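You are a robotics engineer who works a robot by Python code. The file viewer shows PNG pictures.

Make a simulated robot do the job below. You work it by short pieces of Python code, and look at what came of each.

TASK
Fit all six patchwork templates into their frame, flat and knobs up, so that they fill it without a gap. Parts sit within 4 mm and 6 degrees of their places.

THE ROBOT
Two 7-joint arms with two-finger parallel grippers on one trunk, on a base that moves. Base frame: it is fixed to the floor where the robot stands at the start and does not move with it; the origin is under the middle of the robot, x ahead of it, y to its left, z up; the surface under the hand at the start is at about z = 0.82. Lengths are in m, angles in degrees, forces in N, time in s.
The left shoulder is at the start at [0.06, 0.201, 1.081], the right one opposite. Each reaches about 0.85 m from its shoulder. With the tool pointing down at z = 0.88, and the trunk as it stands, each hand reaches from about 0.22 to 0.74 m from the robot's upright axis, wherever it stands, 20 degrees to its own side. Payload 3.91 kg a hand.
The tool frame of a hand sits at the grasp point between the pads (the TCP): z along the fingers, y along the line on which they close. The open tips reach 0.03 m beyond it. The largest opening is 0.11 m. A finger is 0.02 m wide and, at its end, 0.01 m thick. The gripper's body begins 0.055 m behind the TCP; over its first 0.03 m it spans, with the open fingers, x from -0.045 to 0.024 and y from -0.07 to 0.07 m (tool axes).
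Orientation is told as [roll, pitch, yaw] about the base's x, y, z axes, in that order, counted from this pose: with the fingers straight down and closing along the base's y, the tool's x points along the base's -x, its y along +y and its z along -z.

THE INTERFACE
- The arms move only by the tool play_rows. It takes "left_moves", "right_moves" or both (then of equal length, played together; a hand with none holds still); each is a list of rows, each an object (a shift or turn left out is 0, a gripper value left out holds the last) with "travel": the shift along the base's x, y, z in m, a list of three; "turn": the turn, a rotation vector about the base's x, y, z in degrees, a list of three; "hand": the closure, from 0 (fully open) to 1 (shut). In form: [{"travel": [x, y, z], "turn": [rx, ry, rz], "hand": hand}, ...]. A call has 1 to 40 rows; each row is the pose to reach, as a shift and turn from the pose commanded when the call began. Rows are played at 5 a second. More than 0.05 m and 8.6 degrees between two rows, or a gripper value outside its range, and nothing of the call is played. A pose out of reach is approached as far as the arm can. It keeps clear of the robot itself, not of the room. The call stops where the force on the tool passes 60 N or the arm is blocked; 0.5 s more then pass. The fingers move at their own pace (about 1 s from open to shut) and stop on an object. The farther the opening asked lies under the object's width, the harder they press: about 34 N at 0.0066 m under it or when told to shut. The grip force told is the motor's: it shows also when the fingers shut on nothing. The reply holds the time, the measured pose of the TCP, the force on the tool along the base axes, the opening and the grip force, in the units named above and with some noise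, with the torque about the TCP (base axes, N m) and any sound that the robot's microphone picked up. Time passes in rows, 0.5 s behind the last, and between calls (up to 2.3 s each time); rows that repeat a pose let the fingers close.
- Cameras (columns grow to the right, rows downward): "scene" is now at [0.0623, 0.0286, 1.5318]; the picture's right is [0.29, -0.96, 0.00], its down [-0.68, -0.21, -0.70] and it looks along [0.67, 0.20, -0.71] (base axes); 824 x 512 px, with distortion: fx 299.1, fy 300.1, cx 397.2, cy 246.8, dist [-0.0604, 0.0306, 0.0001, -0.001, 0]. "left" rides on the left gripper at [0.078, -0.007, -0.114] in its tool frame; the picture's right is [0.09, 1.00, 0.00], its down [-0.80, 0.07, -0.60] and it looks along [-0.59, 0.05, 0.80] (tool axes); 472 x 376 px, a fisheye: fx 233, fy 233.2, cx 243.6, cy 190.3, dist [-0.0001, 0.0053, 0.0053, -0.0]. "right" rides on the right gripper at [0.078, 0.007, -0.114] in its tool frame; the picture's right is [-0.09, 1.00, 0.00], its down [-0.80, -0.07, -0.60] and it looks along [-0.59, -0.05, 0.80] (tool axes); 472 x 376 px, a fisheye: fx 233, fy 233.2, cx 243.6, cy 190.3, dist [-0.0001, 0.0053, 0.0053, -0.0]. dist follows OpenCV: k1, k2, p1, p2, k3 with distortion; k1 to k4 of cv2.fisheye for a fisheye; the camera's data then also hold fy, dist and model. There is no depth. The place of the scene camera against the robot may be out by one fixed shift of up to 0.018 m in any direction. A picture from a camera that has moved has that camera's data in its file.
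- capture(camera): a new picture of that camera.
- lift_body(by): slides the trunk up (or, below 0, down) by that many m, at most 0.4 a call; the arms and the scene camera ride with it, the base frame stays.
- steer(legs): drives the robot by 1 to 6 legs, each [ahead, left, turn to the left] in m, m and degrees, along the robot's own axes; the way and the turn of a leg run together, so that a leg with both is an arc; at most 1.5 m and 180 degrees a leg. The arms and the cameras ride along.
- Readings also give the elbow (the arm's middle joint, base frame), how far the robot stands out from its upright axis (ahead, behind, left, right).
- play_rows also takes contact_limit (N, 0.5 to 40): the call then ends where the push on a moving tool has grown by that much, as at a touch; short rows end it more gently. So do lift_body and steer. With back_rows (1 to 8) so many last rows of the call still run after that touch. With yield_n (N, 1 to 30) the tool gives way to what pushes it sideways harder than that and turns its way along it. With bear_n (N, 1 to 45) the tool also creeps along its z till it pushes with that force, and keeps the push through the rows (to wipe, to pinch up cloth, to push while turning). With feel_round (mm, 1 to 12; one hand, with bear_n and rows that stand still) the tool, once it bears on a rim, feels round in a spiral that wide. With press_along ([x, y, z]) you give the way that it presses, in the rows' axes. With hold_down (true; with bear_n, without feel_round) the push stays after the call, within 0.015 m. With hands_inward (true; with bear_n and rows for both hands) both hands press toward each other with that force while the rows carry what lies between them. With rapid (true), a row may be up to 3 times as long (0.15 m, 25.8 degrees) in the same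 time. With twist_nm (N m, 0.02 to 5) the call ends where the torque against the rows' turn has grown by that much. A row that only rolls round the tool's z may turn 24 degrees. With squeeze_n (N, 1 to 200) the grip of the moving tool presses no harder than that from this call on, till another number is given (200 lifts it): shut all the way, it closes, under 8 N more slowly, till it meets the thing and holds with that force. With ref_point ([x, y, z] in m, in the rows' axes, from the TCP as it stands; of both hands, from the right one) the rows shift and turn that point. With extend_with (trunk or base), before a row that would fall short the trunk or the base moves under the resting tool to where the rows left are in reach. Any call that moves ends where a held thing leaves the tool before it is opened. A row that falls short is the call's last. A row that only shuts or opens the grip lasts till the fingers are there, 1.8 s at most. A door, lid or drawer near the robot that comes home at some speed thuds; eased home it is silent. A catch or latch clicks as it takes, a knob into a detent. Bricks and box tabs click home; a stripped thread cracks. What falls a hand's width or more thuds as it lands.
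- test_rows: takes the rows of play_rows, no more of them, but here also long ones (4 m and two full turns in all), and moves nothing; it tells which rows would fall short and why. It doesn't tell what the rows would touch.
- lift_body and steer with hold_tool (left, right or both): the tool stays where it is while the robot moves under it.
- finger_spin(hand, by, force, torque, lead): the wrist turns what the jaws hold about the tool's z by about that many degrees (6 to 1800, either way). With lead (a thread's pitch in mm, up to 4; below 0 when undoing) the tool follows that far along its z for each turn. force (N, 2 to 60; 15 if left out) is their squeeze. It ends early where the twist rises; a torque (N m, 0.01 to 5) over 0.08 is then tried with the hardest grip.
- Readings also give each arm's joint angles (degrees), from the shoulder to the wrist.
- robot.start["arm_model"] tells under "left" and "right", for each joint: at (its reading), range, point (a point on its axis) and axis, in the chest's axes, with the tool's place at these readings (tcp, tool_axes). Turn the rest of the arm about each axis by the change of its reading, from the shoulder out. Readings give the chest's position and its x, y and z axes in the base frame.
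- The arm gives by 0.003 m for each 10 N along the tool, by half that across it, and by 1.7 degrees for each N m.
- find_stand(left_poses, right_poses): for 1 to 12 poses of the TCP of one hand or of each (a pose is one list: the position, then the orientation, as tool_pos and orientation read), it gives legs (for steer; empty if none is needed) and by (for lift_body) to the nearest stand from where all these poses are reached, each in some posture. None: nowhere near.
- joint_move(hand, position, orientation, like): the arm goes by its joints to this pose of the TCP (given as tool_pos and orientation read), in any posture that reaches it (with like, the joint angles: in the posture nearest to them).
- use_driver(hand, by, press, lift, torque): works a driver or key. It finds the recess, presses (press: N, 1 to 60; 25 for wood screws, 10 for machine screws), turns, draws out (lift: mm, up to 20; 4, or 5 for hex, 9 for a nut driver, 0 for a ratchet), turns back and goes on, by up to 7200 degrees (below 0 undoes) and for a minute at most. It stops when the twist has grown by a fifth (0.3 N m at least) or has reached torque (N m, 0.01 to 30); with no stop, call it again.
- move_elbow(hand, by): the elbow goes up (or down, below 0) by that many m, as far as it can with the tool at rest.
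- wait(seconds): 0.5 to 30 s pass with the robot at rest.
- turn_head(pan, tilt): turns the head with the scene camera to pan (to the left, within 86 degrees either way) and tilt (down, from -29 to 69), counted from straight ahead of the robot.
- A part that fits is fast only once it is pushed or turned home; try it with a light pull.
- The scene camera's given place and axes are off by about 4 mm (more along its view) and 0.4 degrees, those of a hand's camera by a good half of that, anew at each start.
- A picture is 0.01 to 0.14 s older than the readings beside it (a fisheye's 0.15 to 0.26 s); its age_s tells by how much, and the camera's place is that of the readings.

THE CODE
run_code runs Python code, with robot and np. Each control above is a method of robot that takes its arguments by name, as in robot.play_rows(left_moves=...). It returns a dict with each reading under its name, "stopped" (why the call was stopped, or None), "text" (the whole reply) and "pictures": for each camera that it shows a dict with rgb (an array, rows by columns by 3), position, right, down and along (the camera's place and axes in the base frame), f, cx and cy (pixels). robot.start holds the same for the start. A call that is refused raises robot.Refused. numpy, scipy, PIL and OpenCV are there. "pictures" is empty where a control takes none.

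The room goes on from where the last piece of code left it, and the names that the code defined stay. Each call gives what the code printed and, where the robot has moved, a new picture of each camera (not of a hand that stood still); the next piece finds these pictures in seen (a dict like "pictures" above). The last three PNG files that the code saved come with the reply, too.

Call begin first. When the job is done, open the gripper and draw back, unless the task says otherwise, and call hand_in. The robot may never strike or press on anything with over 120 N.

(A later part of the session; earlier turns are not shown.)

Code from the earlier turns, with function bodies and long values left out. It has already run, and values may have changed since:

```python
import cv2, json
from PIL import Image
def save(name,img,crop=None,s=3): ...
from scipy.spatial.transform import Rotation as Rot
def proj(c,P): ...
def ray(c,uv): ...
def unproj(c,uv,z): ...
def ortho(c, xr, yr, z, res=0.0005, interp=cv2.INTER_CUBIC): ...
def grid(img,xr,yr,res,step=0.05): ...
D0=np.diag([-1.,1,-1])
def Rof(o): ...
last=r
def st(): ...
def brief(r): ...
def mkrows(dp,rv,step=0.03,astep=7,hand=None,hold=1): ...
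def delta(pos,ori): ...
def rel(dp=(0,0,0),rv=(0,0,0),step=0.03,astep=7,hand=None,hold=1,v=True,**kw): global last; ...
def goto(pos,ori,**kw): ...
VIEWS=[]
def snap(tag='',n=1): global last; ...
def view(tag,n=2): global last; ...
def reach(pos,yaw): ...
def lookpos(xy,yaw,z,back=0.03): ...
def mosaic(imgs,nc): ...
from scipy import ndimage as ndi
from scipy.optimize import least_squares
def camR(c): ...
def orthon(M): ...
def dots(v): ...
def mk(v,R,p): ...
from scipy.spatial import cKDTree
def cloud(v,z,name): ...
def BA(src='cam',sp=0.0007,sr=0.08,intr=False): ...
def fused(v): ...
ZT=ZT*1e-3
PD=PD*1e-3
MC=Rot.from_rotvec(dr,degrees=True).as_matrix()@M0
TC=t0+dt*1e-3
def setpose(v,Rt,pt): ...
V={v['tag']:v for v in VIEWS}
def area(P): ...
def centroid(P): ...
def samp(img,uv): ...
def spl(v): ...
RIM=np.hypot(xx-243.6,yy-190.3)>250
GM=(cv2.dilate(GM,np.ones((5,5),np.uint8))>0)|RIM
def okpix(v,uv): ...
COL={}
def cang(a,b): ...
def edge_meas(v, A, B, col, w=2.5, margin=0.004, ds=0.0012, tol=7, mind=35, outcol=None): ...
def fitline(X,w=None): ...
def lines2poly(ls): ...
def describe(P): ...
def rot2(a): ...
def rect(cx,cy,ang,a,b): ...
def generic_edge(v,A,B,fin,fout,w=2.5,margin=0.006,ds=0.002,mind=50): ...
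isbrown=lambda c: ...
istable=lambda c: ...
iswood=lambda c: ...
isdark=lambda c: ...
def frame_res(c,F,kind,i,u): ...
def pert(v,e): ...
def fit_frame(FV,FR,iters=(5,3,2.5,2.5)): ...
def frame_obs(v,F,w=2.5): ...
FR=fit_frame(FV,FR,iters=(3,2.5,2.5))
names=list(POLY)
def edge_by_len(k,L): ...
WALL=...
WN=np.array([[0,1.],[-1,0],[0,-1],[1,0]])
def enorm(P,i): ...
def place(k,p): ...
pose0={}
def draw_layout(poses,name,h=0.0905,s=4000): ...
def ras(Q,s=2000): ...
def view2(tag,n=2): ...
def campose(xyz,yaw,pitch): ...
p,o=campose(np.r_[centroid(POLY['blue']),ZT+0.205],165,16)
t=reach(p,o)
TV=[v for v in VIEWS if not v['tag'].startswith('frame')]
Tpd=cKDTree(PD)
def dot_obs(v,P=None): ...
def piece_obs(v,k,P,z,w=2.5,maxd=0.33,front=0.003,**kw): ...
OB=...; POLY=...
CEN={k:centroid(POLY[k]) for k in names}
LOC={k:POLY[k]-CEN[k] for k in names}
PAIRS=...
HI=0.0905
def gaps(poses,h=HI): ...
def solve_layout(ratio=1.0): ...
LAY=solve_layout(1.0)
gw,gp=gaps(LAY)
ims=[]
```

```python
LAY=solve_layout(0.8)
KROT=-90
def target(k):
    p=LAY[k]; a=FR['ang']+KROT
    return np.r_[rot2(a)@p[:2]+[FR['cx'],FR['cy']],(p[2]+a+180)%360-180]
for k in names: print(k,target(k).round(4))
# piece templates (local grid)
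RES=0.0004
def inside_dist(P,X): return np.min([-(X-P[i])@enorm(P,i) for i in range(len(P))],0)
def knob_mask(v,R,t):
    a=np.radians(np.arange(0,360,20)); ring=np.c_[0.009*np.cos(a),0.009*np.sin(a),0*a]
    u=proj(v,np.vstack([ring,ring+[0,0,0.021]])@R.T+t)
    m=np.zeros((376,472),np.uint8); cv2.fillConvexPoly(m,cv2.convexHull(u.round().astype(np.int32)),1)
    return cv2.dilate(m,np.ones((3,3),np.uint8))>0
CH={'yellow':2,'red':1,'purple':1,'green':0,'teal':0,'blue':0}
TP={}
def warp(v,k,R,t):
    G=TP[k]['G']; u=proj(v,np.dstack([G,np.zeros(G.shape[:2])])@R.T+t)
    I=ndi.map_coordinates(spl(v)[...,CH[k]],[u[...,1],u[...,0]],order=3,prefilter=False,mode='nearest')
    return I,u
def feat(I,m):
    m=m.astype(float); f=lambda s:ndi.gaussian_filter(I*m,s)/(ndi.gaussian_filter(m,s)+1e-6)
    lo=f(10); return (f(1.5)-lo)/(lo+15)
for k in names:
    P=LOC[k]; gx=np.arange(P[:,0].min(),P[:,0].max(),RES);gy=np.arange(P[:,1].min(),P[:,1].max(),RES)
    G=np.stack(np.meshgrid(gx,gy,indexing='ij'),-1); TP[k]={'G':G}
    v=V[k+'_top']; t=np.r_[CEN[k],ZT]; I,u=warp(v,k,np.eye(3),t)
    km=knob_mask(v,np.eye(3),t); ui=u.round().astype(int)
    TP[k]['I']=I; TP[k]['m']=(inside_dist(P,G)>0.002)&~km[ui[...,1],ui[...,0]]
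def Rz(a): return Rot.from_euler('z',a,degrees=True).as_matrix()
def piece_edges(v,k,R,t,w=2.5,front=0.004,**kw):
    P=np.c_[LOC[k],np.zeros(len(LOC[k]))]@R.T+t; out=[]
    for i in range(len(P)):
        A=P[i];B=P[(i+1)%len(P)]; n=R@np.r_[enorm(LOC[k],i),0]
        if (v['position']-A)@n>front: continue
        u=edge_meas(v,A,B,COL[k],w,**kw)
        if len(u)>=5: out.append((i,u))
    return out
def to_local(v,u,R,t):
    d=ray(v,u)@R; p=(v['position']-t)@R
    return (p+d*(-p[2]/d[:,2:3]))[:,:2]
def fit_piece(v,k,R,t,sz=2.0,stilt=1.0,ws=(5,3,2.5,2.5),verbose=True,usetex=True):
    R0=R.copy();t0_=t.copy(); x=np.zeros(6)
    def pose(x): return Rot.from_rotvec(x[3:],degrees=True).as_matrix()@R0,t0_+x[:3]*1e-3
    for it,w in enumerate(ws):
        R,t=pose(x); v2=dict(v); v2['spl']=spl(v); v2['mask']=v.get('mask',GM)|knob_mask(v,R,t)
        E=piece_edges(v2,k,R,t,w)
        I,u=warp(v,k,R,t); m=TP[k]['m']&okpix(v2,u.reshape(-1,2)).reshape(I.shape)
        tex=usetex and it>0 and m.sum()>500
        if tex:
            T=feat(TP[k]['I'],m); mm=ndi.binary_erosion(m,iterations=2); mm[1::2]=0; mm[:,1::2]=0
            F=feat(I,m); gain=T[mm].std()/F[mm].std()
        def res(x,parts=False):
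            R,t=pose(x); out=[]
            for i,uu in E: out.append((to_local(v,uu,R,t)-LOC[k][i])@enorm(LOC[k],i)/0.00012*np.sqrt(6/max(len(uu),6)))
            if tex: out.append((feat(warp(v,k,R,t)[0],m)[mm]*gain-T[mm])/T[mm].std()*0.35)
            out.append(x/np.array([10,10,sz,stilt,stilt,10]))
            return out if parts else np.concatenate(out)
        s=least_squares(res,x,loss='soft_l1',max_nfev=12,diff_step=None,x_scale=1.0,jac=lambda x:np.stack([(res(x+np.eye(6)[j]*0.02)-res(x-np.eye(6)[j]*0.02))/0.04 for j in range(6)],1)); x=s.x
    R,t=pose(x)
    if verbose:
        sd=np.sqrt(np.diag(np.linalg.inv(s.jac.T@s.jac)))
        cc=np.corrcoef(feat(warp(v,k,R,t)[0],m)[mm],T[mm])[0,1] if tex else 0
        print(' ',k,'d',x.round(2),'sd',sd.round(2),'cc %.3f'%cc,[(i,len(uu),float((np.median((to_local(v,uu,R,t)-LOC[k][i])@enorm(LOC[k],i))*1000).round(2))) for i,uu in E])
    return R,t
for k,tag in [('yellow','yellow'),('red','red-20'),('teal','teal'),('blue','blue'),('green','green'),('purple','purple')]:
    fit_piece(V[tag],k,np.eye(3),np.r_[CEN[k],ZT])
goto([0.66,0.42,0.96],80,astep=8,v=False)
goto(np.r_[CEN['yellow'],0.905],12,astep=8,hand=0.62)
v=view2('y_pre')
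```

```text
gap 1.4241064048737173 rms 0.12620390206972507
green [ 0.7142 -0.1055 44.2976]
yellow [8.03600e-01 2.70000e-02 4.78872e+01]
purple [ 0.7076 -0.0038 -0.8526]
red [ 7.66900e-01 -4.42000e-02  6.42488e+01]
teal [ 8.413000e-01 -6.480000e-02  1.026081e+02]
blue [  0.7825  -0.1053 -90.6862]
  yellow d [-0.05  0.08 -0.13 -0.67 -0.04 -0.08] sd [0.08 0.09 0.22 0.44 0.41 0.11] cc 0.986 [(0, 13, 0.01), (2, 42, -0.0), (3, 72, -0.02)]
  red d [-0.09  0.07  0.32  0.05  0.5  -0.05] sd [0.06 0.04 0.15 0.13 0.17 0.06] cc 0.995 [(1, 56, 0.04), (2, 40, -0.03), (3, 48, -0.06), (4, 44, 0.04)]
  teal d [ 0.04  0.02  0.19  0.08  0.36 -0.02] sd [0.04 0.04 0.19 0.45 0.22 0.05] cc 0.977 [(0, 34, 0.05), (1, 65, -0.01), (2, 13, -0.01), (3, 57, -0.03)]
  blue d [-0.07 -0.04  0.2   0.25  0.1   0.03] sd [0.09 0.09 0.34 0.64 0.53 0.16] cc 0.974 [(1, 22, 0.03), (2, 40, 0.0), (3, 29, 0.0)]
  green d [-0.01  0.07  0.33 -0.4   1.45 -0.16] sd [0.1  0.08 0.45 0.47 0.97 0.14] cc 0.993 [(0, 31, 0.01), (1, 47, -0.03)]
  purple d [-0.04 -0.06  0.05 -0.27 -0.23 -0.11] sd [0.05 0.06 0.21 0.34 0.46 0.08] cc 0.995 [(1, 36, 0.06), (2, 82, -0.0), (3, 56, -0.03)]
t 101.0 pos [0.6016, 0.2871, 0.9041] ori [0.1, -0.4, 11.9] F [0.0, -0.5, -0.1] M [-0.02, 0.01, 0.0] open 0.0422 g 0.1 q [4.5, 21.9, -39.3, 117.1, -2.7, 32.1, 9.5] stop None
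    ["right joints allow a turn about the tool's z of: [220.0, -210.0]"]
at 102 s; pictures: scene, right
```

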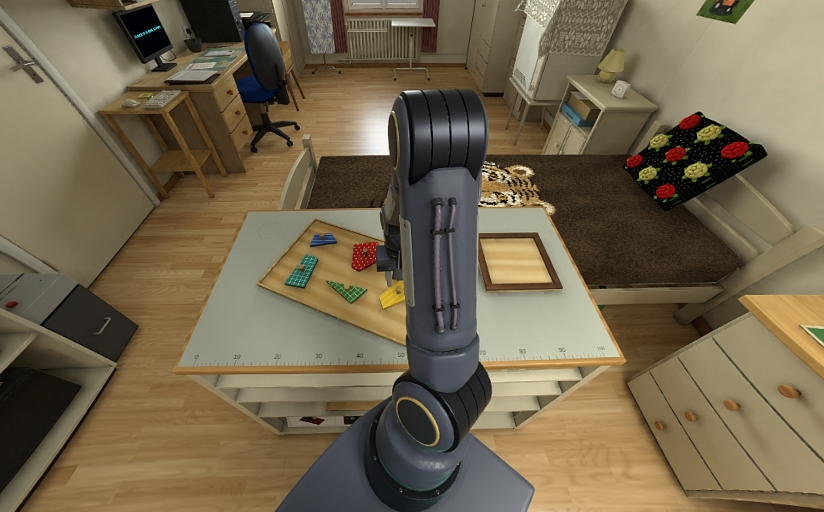

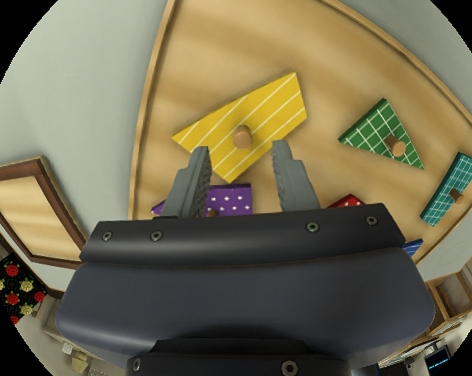

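```python
CT=mk(v,MC,TC)  # camera in the tool frame
BODY=np.zeros((376,472),np.uint8)
cv2.fillPoly(BODY,[np.array([(0,376),(0,260),(75,235),(92,215),(154,215),(338,203),(400,200),(472,260),(472,376)])],1)
def finger_pts(o,sg):
    pts=[]
    for z,x,y in [(0.03,0.010,0.010),(0.012,0.011,0.015),(0.010,0.011,0.021),(-0.055,0.014,0.027)]:
        pts.append([[sx*x,sg*(o/2+yy_),z] for sx in(-1,1) for yy_ in (0,y)])
    return np.array(pts)
def gmask(o):
    m=BODY.copy()
    for sg in (-1,1):
        F=finger_pts(o,sg)
        for i in range(3):
            P=np.vstack([F[i]*s+F[i+1]*(1-s) for s in np.linspace(0,1,5)])
            cv2.fillConvexPoly(m,cv2.convexHull(proj(CT,P).round().astype(np.int32)),1)
    return (cv2.dilate(m,np.ones((5,5),np.uint8))>0)|RIM
def overlay(v,crop=(140,100,340,230),s=6,pts=(),mask=True):
    x0,y0,x1,y1=crop
    im=cv2.resize(v['rgb'][y0:y1,x0:x1],None,fx=s,fy=s,interpolation=cv2.INTER_CUBIC)
    if mask and 'mask' in v:
        m=cv2.resize(v['mask'][y0:y1,x0:x1].astype(np.uint8),None,fx=s,fy=s,interpolation=cv2.INTER_NEAREST)
        cv2.drawContours(im,cv2.findContours(m,cv2.RETR_LIST,cv2.CHAIN_APPROX_NONE)[0],-1,(255,0,255),1)
    for U,col in pts:
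        for u in np.reshape(U,(-1,2)): cv2.circle(im,tuple(np.round((u-[x0,y0]+0.5)*s-0.5).astype(int).tolist()),1,col,-1)
    return im
v['mask']=gmask(v['open'])
Image.fromarray(overlay(v,pts=[(proj(CT,finger_pts(v['open'],1)[0]),(255,0,0)),(proj(CT,finger_pts(v['open'],-1)[0]),(255,0,0))])).save('a.png')
R,t=fit_piece(v,'yellow',np.eye(3),np.r_[CEN['yellow'],ZT],stilt=0.1)
print('knob base in tool frame',(v['Rt'].T@(t-v['pt'])*1000).round(2),'world offset',((t-v['pt'])*1000).round(2))
```

```text
yellow d [-0.01  0.56  0.59 -0.08 -0.02 -0.07] sd [0.08 0.05 0.15 0.13 0.09 0.07] cc 0.986 [(0, 17, 0.03), (2, 19, 0.01), (3, 55, -0.1)]
knob base in tool frame [ 1.55  0.9  69.5 ] world offset [ -1.38   0.62 -69.5 ]
at 102 s; pictures: a.png
```

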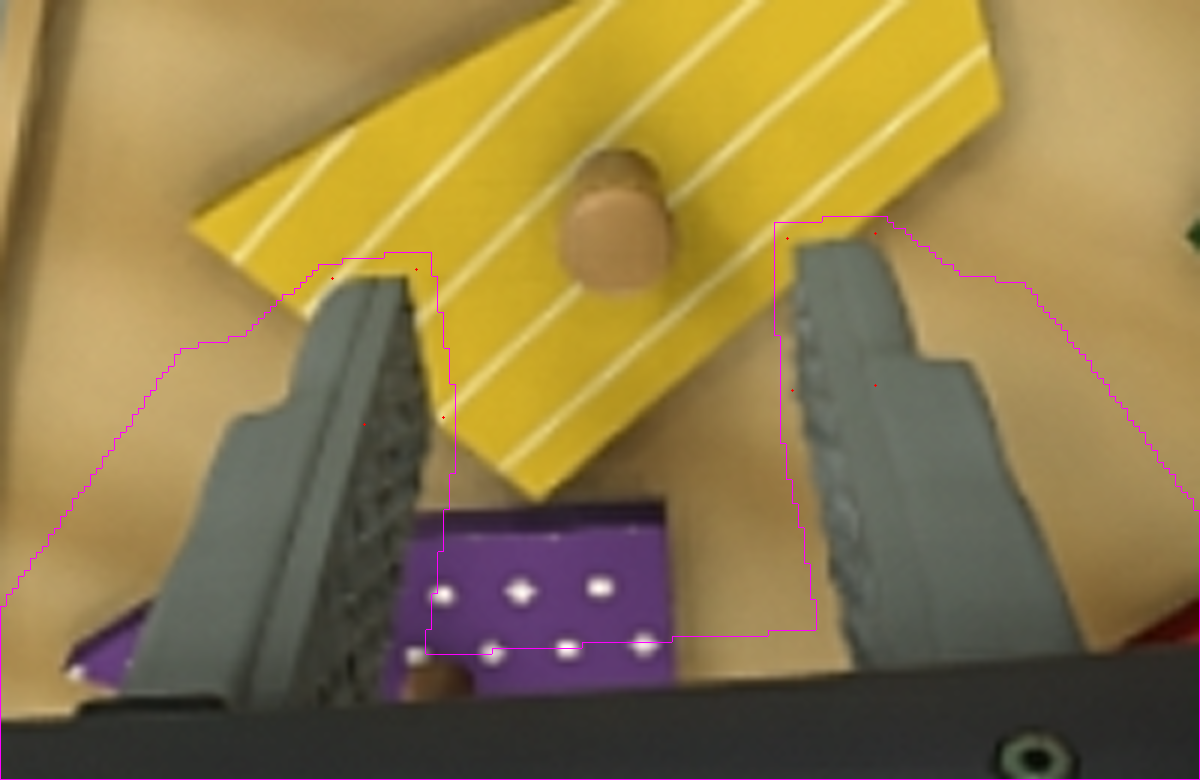

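```python
def finger_pts(o,sg):
    pts=[]
    for z,x,y in [(0.03,0.0095,0.009),(0.007,0.010,0.011),(0.005,0.011,0.017),(-0.055,0.013,0.021)]:
        pts.append([[sx*x,sg*(o/2+yy_),z] for sx in(-1,1) for yy_ in (0,y)])
    return np.array(pts)
def look(tag,n=2):
    v=view2(tag,n); v['mask']=gmask(v['open']); return v
def level_rv(v,yaw): return Rot.from_matrix(Rof([0,0,yaw])@v['Rt'].T).as_rotvec(degrees=True)
def approach(k,yaw,h,v,**kw):
    R,t=fit_piece(v,k,np.eye(3),np.r_[CEN[k],ZT],stilt=0.1)
    d=t+[0,0,h]-v['pt']; rv=level_rv(v,yaw)
    print('  knob in tool',(v['Rt'].T@(t-v['pt'])*1000).round(2),'move',(d*1000).round(2),rv.round(2))
    rel(d,rv,**kw)
approach('yellow',12,0.052,v,step=0.01)
v=look('y_pre2')
approach('yellow',12,0.034,v,step=0.005,contact_limit=5)
v=look('y_pre3')
R,t=fit_piece(v,'yellow',np.eye(3),np.r_[CEN['yellow'],ZT],stilt=0.1)
print('knob base in tool frame',(v['Rt'].T@(t-v['pt'])*1000).round(2))
Image.fromarray(overlay(v)).save('a.png')
```

```text
yellow d [-0.01  0.56  0.59 -0.08 -0.02 -0.07] sd [0.08 0.05 0.15 0.13 0.09 0.07] cc 0.986 [(0, 17, 0.03), (2, 19, 0.01), (3, 55, -0.1)]
  knob in tool [ 1.55  0.9  69.5 ] move [ -1.38   0.62 -17.5 ] [-0.05  0.27 -0.08]
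t 103.0 pos [0.6008, 0.2888, 0.8875] ori [0.0, -0.3, 12.1] F [-0.3, 0.4, -0.3] M [-0.04, -0.01, 0.0] open 0.0422 g 0.1 q [6.7, 24.4, -37.6, 117.6, -1.1, 29.1, 8.1] stop None
    ["right joints allow a turn about the tool's z of: [220.0, -220.0]"]
  yellow d [ 0.17 -0.06 -0.06 -0.07 -0.05 -0.14] sd [0.08 0.05 0.14 0.12 0.1  0.07] cc 0.983 [(0, 16, 0.03), (2, 17, 0.01), (3, 52, -0.11)]
  knob in tool [-1.1   0.19 52.84] move [  0.93   0.38 -18.84] [ 0.04 -0.12 -0.07]
t 105.4 pos [0.601, 0.2882, 0.8683] ori [0.0, 0.1, 12.0] F [0.3, 0.4, -0.1] M [0.01, 0.0, 0.0] open 0.0422 g 0.0 q [9.9, 27.6, -35.3, 117.2, 0.9, 26.4, 6.4] stop None
    ["right joints allow a turn about the tool's z of: [220.0, -220.0]"]
  yellow d [-0.23 -0.3  -0.49 -0.08 -0.01 -0.2 ] sd [0.08 0.05 0.12 0.12 0.09 0.07] cc 0.980 [(0, 17, 0.02), (2, 12, 0.02), (3, 46, -0.12)]
knob base in tool frame [-0.26 -0.38 33.84]
at 106 s; pictures: scene, right, a.png
```

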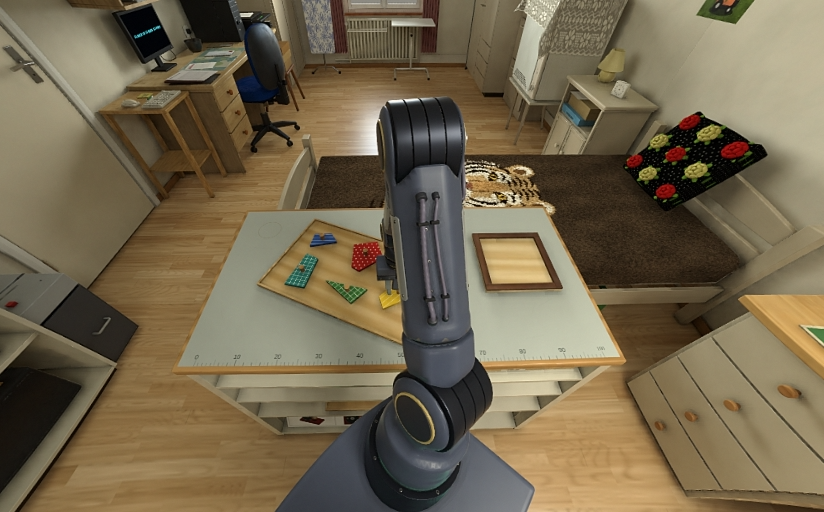

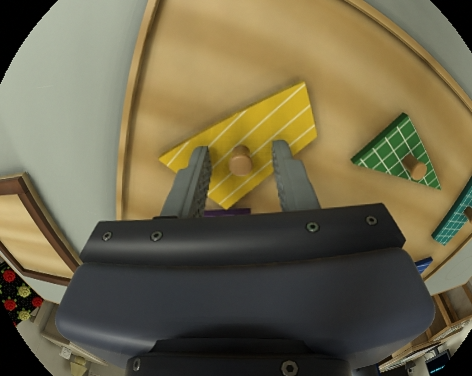

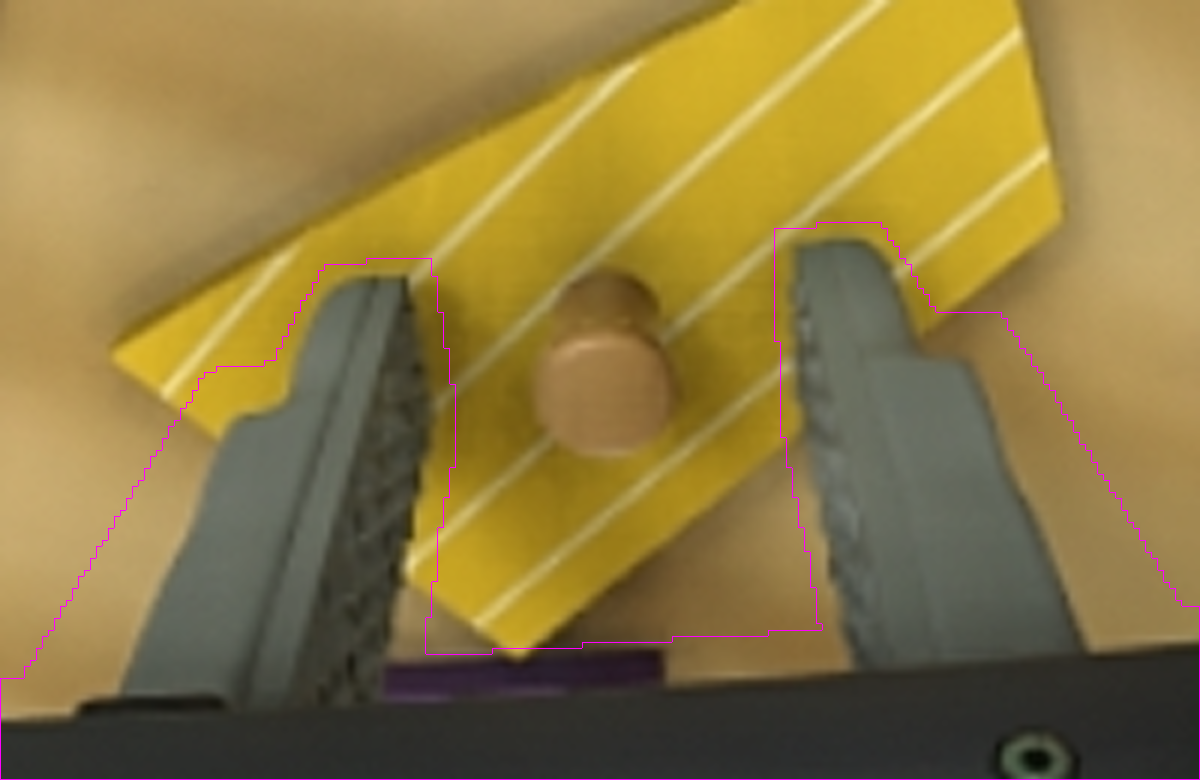

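```python
def inhand(v,R,t):
    Rh=v['Rt'].T@R; th=v['Rt'].T@(t-v['pt'])
    e=Rot.from_matrix(D0.T@Rh).as_euler('zyx',degrees=True)
    print('  in hand: pos',(th*1000).round(2),'rot z,y,x',e.round(2)); return Rh,th
H=inhand(v,R,t)
def grip():
    rel(hand=0.80,hold=3,v=False)
    rel(hand=1.0,hold=6,squeeze_n=20)
def track(v,k,H,**kw):
    R,t=fit_piece(v,k,v['Rt']@H[0],v['pt']+v['Rt']@H[1],**kw)
    return inhand(v,R,t)
grip()
v=look('y_g'); H=track(v,'yellow',H)
Image.fromarray(overlay(v)).save('a.png')
```

```text
in hand: pos [-0.26 -0.38 33.84] rot z,y,x [-12.24  -0.14  -0.03]
t 109.8 pos [0.6008, 0.2879, 0.8685] ori [-0.2, -0.2, 12.1] F [0.3, 0.1, -0.9] M [0.0, 0.03, -0.01] open 0.0145 g 17.8 q [9.5, 27.6, -35.6, 117.5, 0.6, 26.1, 6.7] stop None
    ["right joints allow a turn about the tool's z of: [220.0, -220.0]"]
  yellow d [ 0.44  0.31  0.15 -0.28  0.1   0.02] sd [0.08 0.08 0.16 0.21 0.35 0.17] cc 0.986 [(0, 16, 0.01), (2, 16, 0.01), (3, 34, -0.03)]
  in hand: pos [-0.75 -0.17 33.7 ] rot z,y,x [-12.22   0.02  -0.29]
at 111 s; pictures: scene, right, a.png
```

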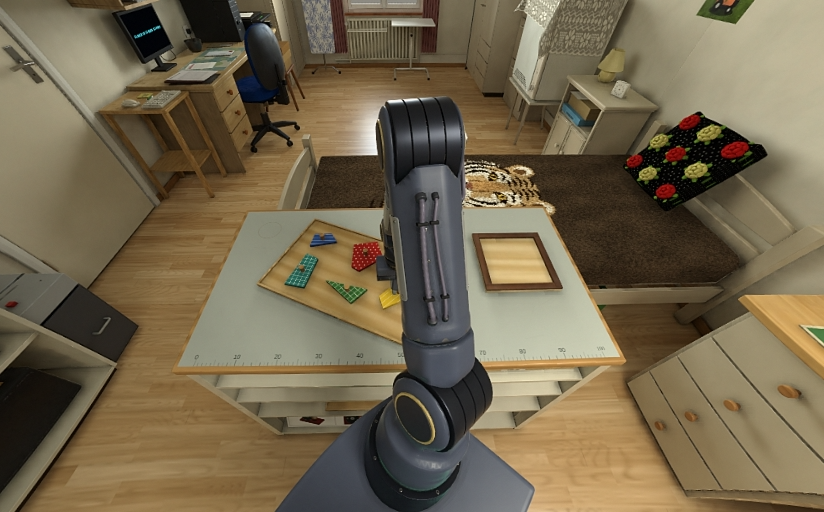

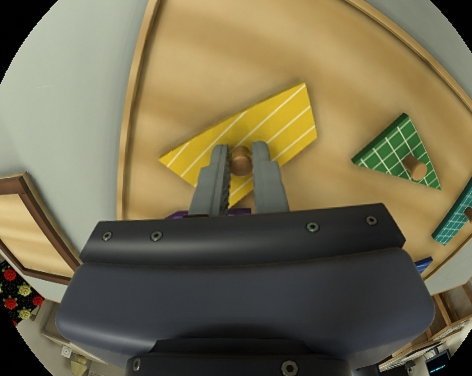

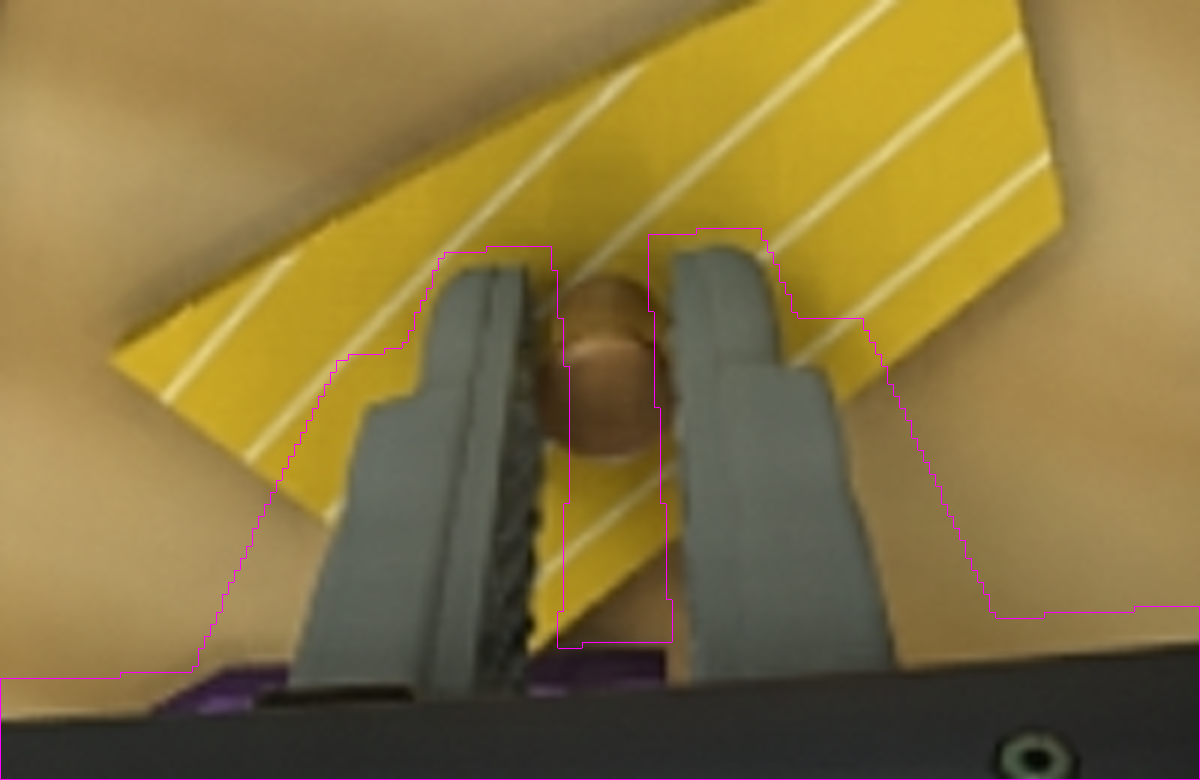

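```python
def tool_for(k,H,ztop,T=None,usetilt=False):
    T=target(k) if T is None else T
    Rt=Rz(T[2])@H[0].T
    if not usetilt:
        M=Rt@D0.T; yaw=np.degrees(np.arctan2(M[1,0]-M[0,1],M[0,0]+M[1,1])); Rt=Rof([0,0,yaw])
    p=np.r_[T[:2],ztop]-Rt@H[1]
    return p,Rot.from_matrix(Rt@D0.T).as_euler('xyz',degrees=True)
rel([0,0,0.012],step=0.004,hold=0,v=False); rel([0,0,0.055],step=0.015)
v=look('y_up'); H=track(v,'yellow',H)
p,o=tool_for('yellow',H,0.838+0.055); print(p,o)
goto(p,o,step=0.025,astep=6)
p,o=tool_for('yellow',H,0.838+0.025); goto(p,o,step=0.01)
v=look('y_over'); H=track(v,'yellow',H)
```

```text
t 113.3 pos [0.6011, 0.2894, 0.9364] ori [-0.2, -0.2, 12.1] F [1.1, 0.1, -0.6] M [0.02, -0.03, -0.01] open 0.0145 g 18.2 q [-1.0, 16.9, -42.3, 116.1, -7.2, 38.6, 13.6] stop None
    ["right joints allow a turn about the tool's z of: [220.0, -200.0]"]
  yellow d [-0.13  0.01  0.22 -0.16 -0.01 -0.05] sd [0.08 0.08 0.16 0.22 0.37 0.17] cc 0.985 [(0, 17, 0.01), (2, 16, 0.02), (3, 31, -0.02)]
  in hand: pos [-0.63 -0.13 33.48] rot z,y,x [-12.27   0.04  -0.45]
[0.80318135 0.0264962  0.92647606] [ 0.          0.         60.16013729]
t 117.6 pos [0.8016, 0.0251, 0.925] ori [0.1, -0.1, 59.9] F [0.0, 0.5, 0.3] M [0.02, -0.02, 0.02] open 0.0145 g 18.4 q [60.0, 35.5, -25.2, 66.1, 12.0, 61.4, -82.9] stop None
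    ["right joints allow a turn about the tool's z of: [280.0, -100.0]"]
t 118.7 pos [0.8029, 0.026, 0.8984] ori [0.1, 0.0, 60.4] F [0.1, 0.5, -0.4] M [0.01, 0.0, 0.01] open 0.0145 g 17.5 q [60.8, 38.4, -24.3, 66.2, 12.6, 58.4, -83.5] stop None
    ["right joints allow a turn about the tool's z of: [280.0, -100.0]"]
  yellow d [-0.13 -0.04 -0.01 -0.04  0.66  0.26] sd [0.1  0.26 0.83 0.76 0.41 0.22] cc 0.986 [(0, 24, -0.01), (3, 33, -0.03)]
  in hand: pos [-5.300e-01 -3.000e-02  3.349e+01] rot z,y,x [-12.01   0.39   0.1 ]
at 120 s; pictures: scene, right
```

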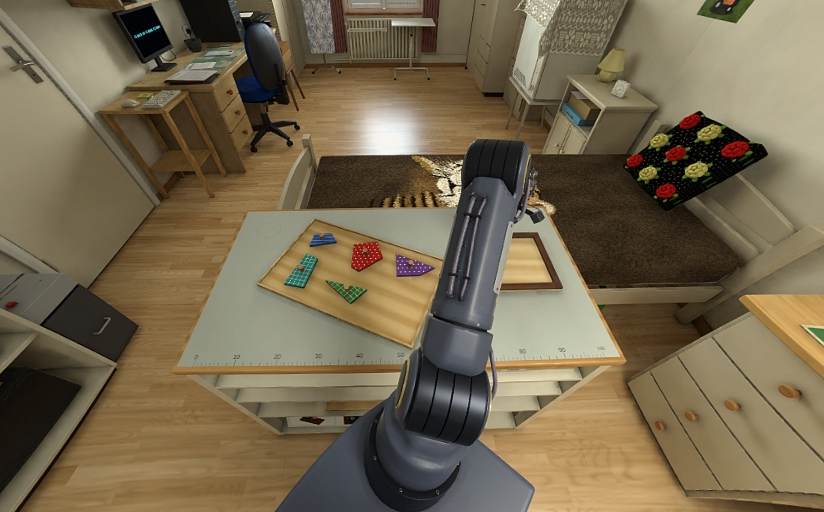

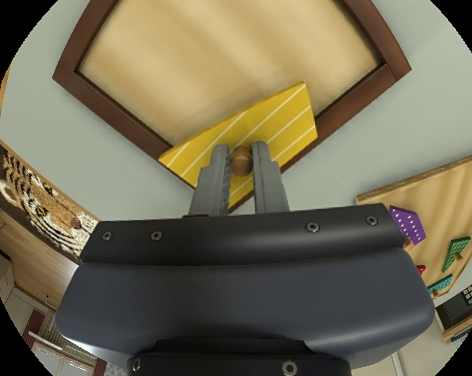

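```python
PLACED={}
def prism_mask(v,k,R,t,grow=2):
    P=LOC[k]; pts=[]
    for i in range(len(P)):
        for s in np.linspace(0,1,12):
            q=P[i]*s+P[i-1]*(1-s); pts+=[np.r_[q,0],np.r_[q,-0.008]]
    u=proj(v,np.array(pts)@R.T+t); m=np.zeros((376,472),np.uint8)
    cv2.fillConvexPoly(m,cv2.convexHull(u.round().astype(np.int32)),1)
    if grow: m=cv2.dilate(m,np.ones((2*grow+1,2*grow+1),np.uint8))
    return (m>0)|knob_mask(v,R,t)
def loc_frame(v,held=None,verbose=True,sp=1.0):
    base=v['mask'].copy()
    if held: base|=prism_mask(v,held[0],v['Rt']@held[1][0],v['pt']+v['Rt']@held[1][1])
    etot=np.zeros(6); c=dict(v); c['spl']=spl(v)
    for w in (4,2.5,2.5):
        c=pert(v,etot); m=base.copy()
        for k,(R,t) in PLACED.items(): m|=prism_mask(c,k,R,t,0)
        c['mask']=m
        OB=frame_obs(c,FR,w)
        def res(e):
            cc=pert(v,e); out=[e/np.array([sp,sp,sp,.06,.06,.1])]
            for kind,i,u in OB: out.append(frame_res(cc,FR,kind,i,u)/0.00015*np.sqrt(8/max(len(u),8)))
            return np.concatenate(out)
        s=least_squares(res,etot,loss='soft_l1'); etot=s.x
    c=pert(v,etot); c['mask']=v['mask']
    if verbose: print('  cam corr',etot.round(2),'sd',np.sqrt(np.diag(np.linalg.inv(s.jac.T@s.jac)))[:3].round(2),[(k,i,len(u),float(np.median(frame_res(c,FR,k,i,u)*1000).round(2))) for k,i,u in OB])
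    return c
def yaw_of(R): return np.degrees(np.arctan2(R[1,0]-R[0,1],R[0,0]+R[1,1]))
def to_lay(R,t):
    a=FR['ang']+KROT; return np.r_[rot2(-a)@(t[:2]-[FR['cx'],FR['cy']]),yaw_of(R)-a]
def report(c,k,H):
    R=c['Rt']@H[0]; t=c['pt']+c['Rt']@H[1]; T=target(k)
    err=np.r_[T[:2]-t[:2],(T[2]-yaw_of(R)+180)%360-180]
    ps={j:to_lay(*PLACED[j]) for j in PLACED}; ps[k]=to_lay(R,t); gw,gp=gaps(ps)
    print('  top z %.4f'%t[2],'tilt',np.degrees(R[:2,2]).round(2),'to go mm',(err[:2]*1000).round(2),'deg %.2f'%err[2])
    print('  gaps',{a[1]:b.round(1).tolist() for a,b in gw.items() if a[0]==k},{a:b.round(1).tolist() for a,b in gp.items() if k in a})
    return err,R,t
def poly_pts(P,z,n=30):
    return np.array([np.r_[P[i]*s+P[i-1]*(1-s),z] for i in range(len(P)) for s in np.linspace(0,1,n)])
def show(c,k=None,R=None,t=None,name='a.png',crop=(100,30,400,230),s=5):
    pts=[(proj(c,poly_pts(rect(FR['cx'],FR['cy'],FR['ang'],HI,HI),FR['zt'],60)),(0,255,255))]
    if k: pts.append((proj(c,poly_pts(LOC[k],0,15)@R.T+t),(255,0,255)))
    Image.fromarray(overlay(c,crop,s,pts,mask=False)).save(name)
Hy=track(V['y_up'],'yellow',H); 
c=loc_frame(v,('yellow',Hy)); err,R,t=report(c,'yellow',Hy); show(c,'yellow',R,t)
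```

```text
yellow d [ 0.12 -0.08  0.03 -0.43 -0.39 -0.23] sd [0.08 0.08 0.16 0.22 0.38 0.17] cc 0.985 [(0, 17, 0.01), (2, 16, 0.02), (3, 30, -0.02)]
  in hand: pos [-0.63 -0.14 33.45] rot z,y,x [-12.24   0.1   -0.4 ]
  cam corr [-0.17  0.1  -0.95  0.04 -0.03 -0.08] sd [0.15 0.12 0.08] [('o', 0, 67, -0.09), ('f', 0, 21, 0.06), ('o', 1, 29, 0.02), ('o', 2, 34, 0.0), ('o', 3, 61, 0.03), ('f', 3, 29, -0.0)]
  top z 0.8637 tilt [-0.21  0.22] to go mm [-0.09  0.34] deg -0.14
  gaps {2: [1.1, 1.2], 3: [1.3, 1.6]} {}
at 120 s; pictures: a.png
```

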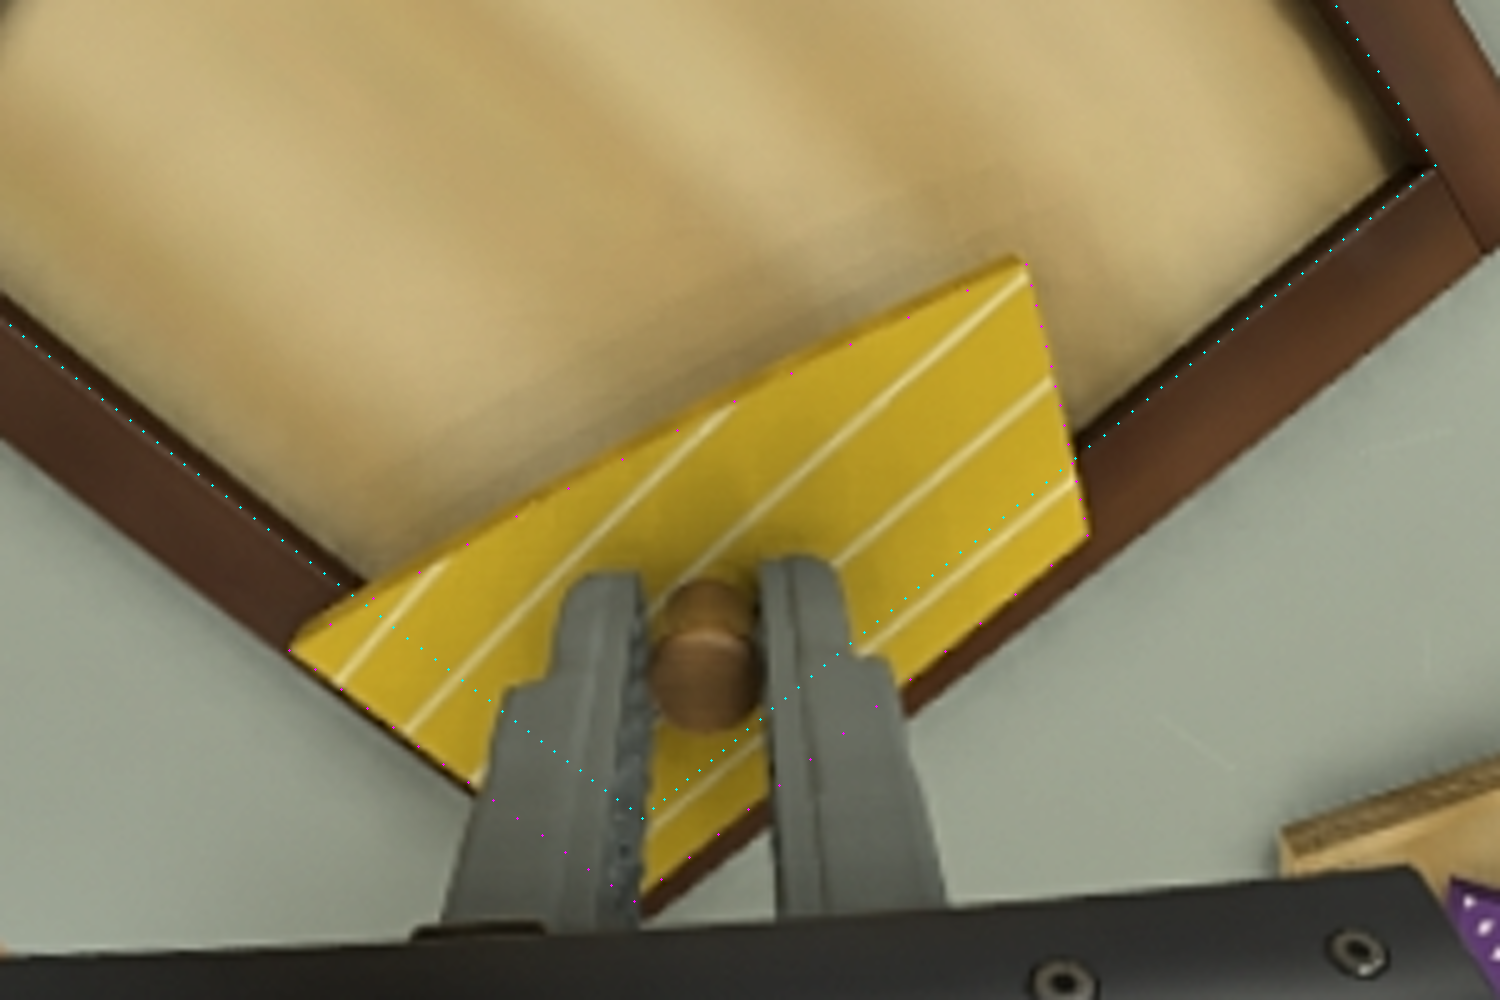

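```python
H=Hy
def step_to(k,H,err,t,ztop,**kw):
    rel(np.r_[err[:2],ztop-t[2]],[0,0,err[2]],**kw)
def measure(k,H,tag):
    v=look(tag); c=loc_frame(v,(k,H)); err,R,t=report(c,k,H); return c,err,R,t
step_to('yellow',H,err,t,0.8485,step=0.004,contact_limit=4)
c,err,R,t=measure('yellow',H,'y1'); track(c,'yellow',H); show(c,'yellow',R,t)
```

```text
t 120.9 pos [0.8047, 0.0263, 0.8818] ori [0.1, 0.0, 60.4] F [-0.4, 0.1, -0.6] M [0.0, -0.03, 0.02] open 0.0145 g 17.7 q [61.3, 40.0, -23.9, 66.3, 13.1, 56.8, -83.7] stop None
    ["right joints allow a turn about the tool's z of: [280.0, -100.0]"]
  cam corr [-0.22  0.09 -0.37  0.04 -0.03 -0.14] sd [0.13 0.1  0.07] [('o', 0, 67, -0.11), ('f', 0, 20, 0.09), ('o', 1, 28, 0.02), ('o', 2, 27, -0.03), ('o', 3, 79, 0.03), ('f', 3, 23, -0.01)]
  top z 0.8485 tilt [-0.22  0.22] to go mm [-0.05 -0.17] deg -0.14
  gaps {2: [1.1, 1.2], 3: [0.8, 1.1]} {}
  yellow d [-0.07 -0.14  0.32 -0.21  0.29  0.12] sd [0.07 0.09 0.16 0.23 0.36 0.17] cc 0.986 [(0, 24, 0.0), (2, 16, -0.0), (3, 33, -0.03)]
  in hand: pos [-0.47 -0.15 33.13] rot z,y,x [-12.12   0.43  -0.25]
at 122 s; pictures: scene, right, a.png
```

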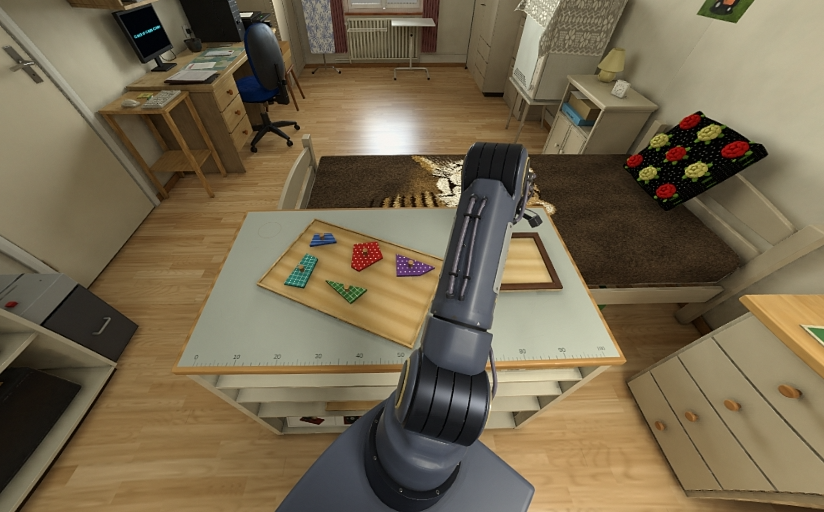

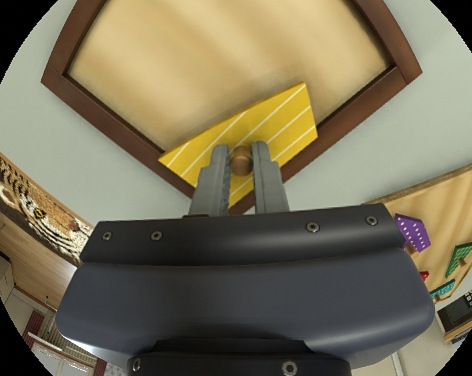

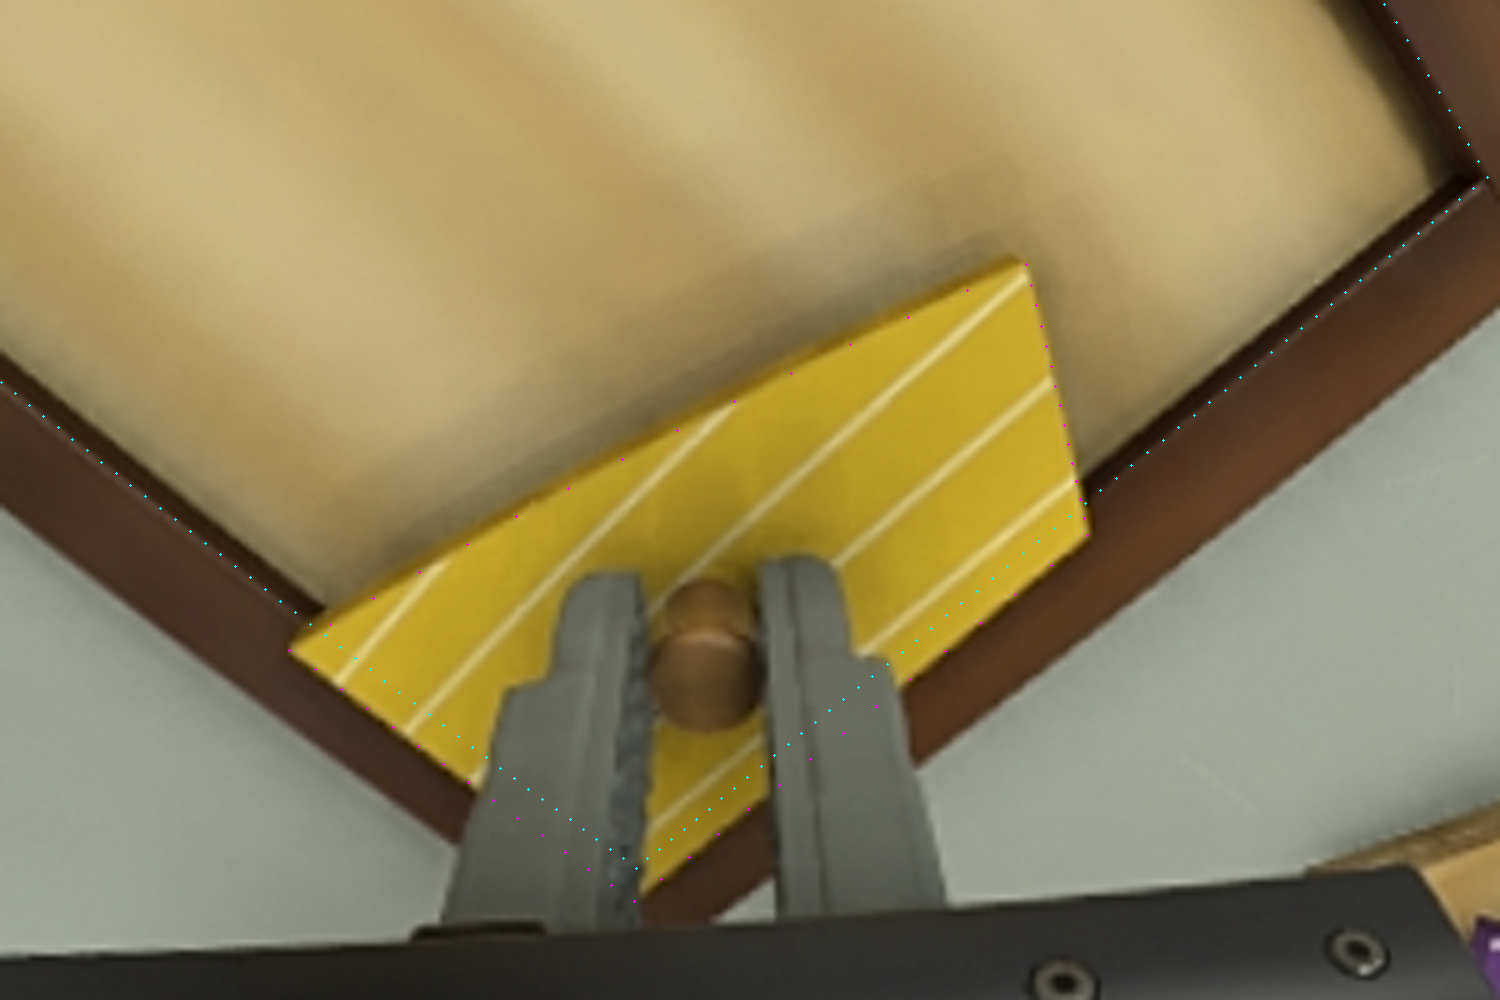

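```python
step_to('yellow',H,err,t,0.842,step=0.0012,contact_limit=3)
c,err,R,t=measure('yellow',H,'y2'); track(c,'yellow',H); brief(last); show(c,'yellow',R,t)
```

```text
t 123.5 pos [0.8047, 0.026, 0.8754] ori [0.1, 0.0, 60.4] F [-0.4, 0.1, -1.3] M [-0.01, 0.0, 0.02] open 0.0145 g 18.2 q [61.6, 40.7, -23.7, 66.1, 13.3, 56.2, -83.8] stop None
    ["right joints allow a turn about the tool's z of: [280.0, -110.0]"]
  cam corr [-0.75  0.06 -0.45  0.02 -0.05 -0.11] sd [0.14 0.09 0.06] [('o', 0, 67, -0.1), ('f', 0, 28, 0.09), ('o', 1, 28, 0.03), ('o', 2, 23, -0.01), ('o', 3, 78, 0.03), ('f', 3, 44, -0.01)]
  top z 0.8421 tilt [-0.25  0.21] to go mm [-0.55  0.53] deg -0.14
  gaps {2: [0.7, 0.8], 3: [1.6, 1.8]} {}
  yellow d [-0.04 -0.12  0.27 -0.16  0.3   0.11] sd [0.07 0.09 0.17 0.23 0.36 0.17] cc 0.986 [(0, 22, 0.0), (2, 16, -0.01), (3, 33, -0.03)]
  in hand: pos [-0.51 -0.17 33.19] rot z,y,x [-12.13   0.39  -0.22]
t 124.6 pos [0.8047, 0.0259, 0.8757] ori [0.1, 0.0, 60.4] F [-0.2, 0.2, 0.1] M [-0.01, 0.0, 0.04] open 0.0145 g 17.5 q [61.6, 40.7, -23.7, 66.1, 13.2, 56.2, -83.8] stop None
at 125 s; pictures: scene, right, a.png
```

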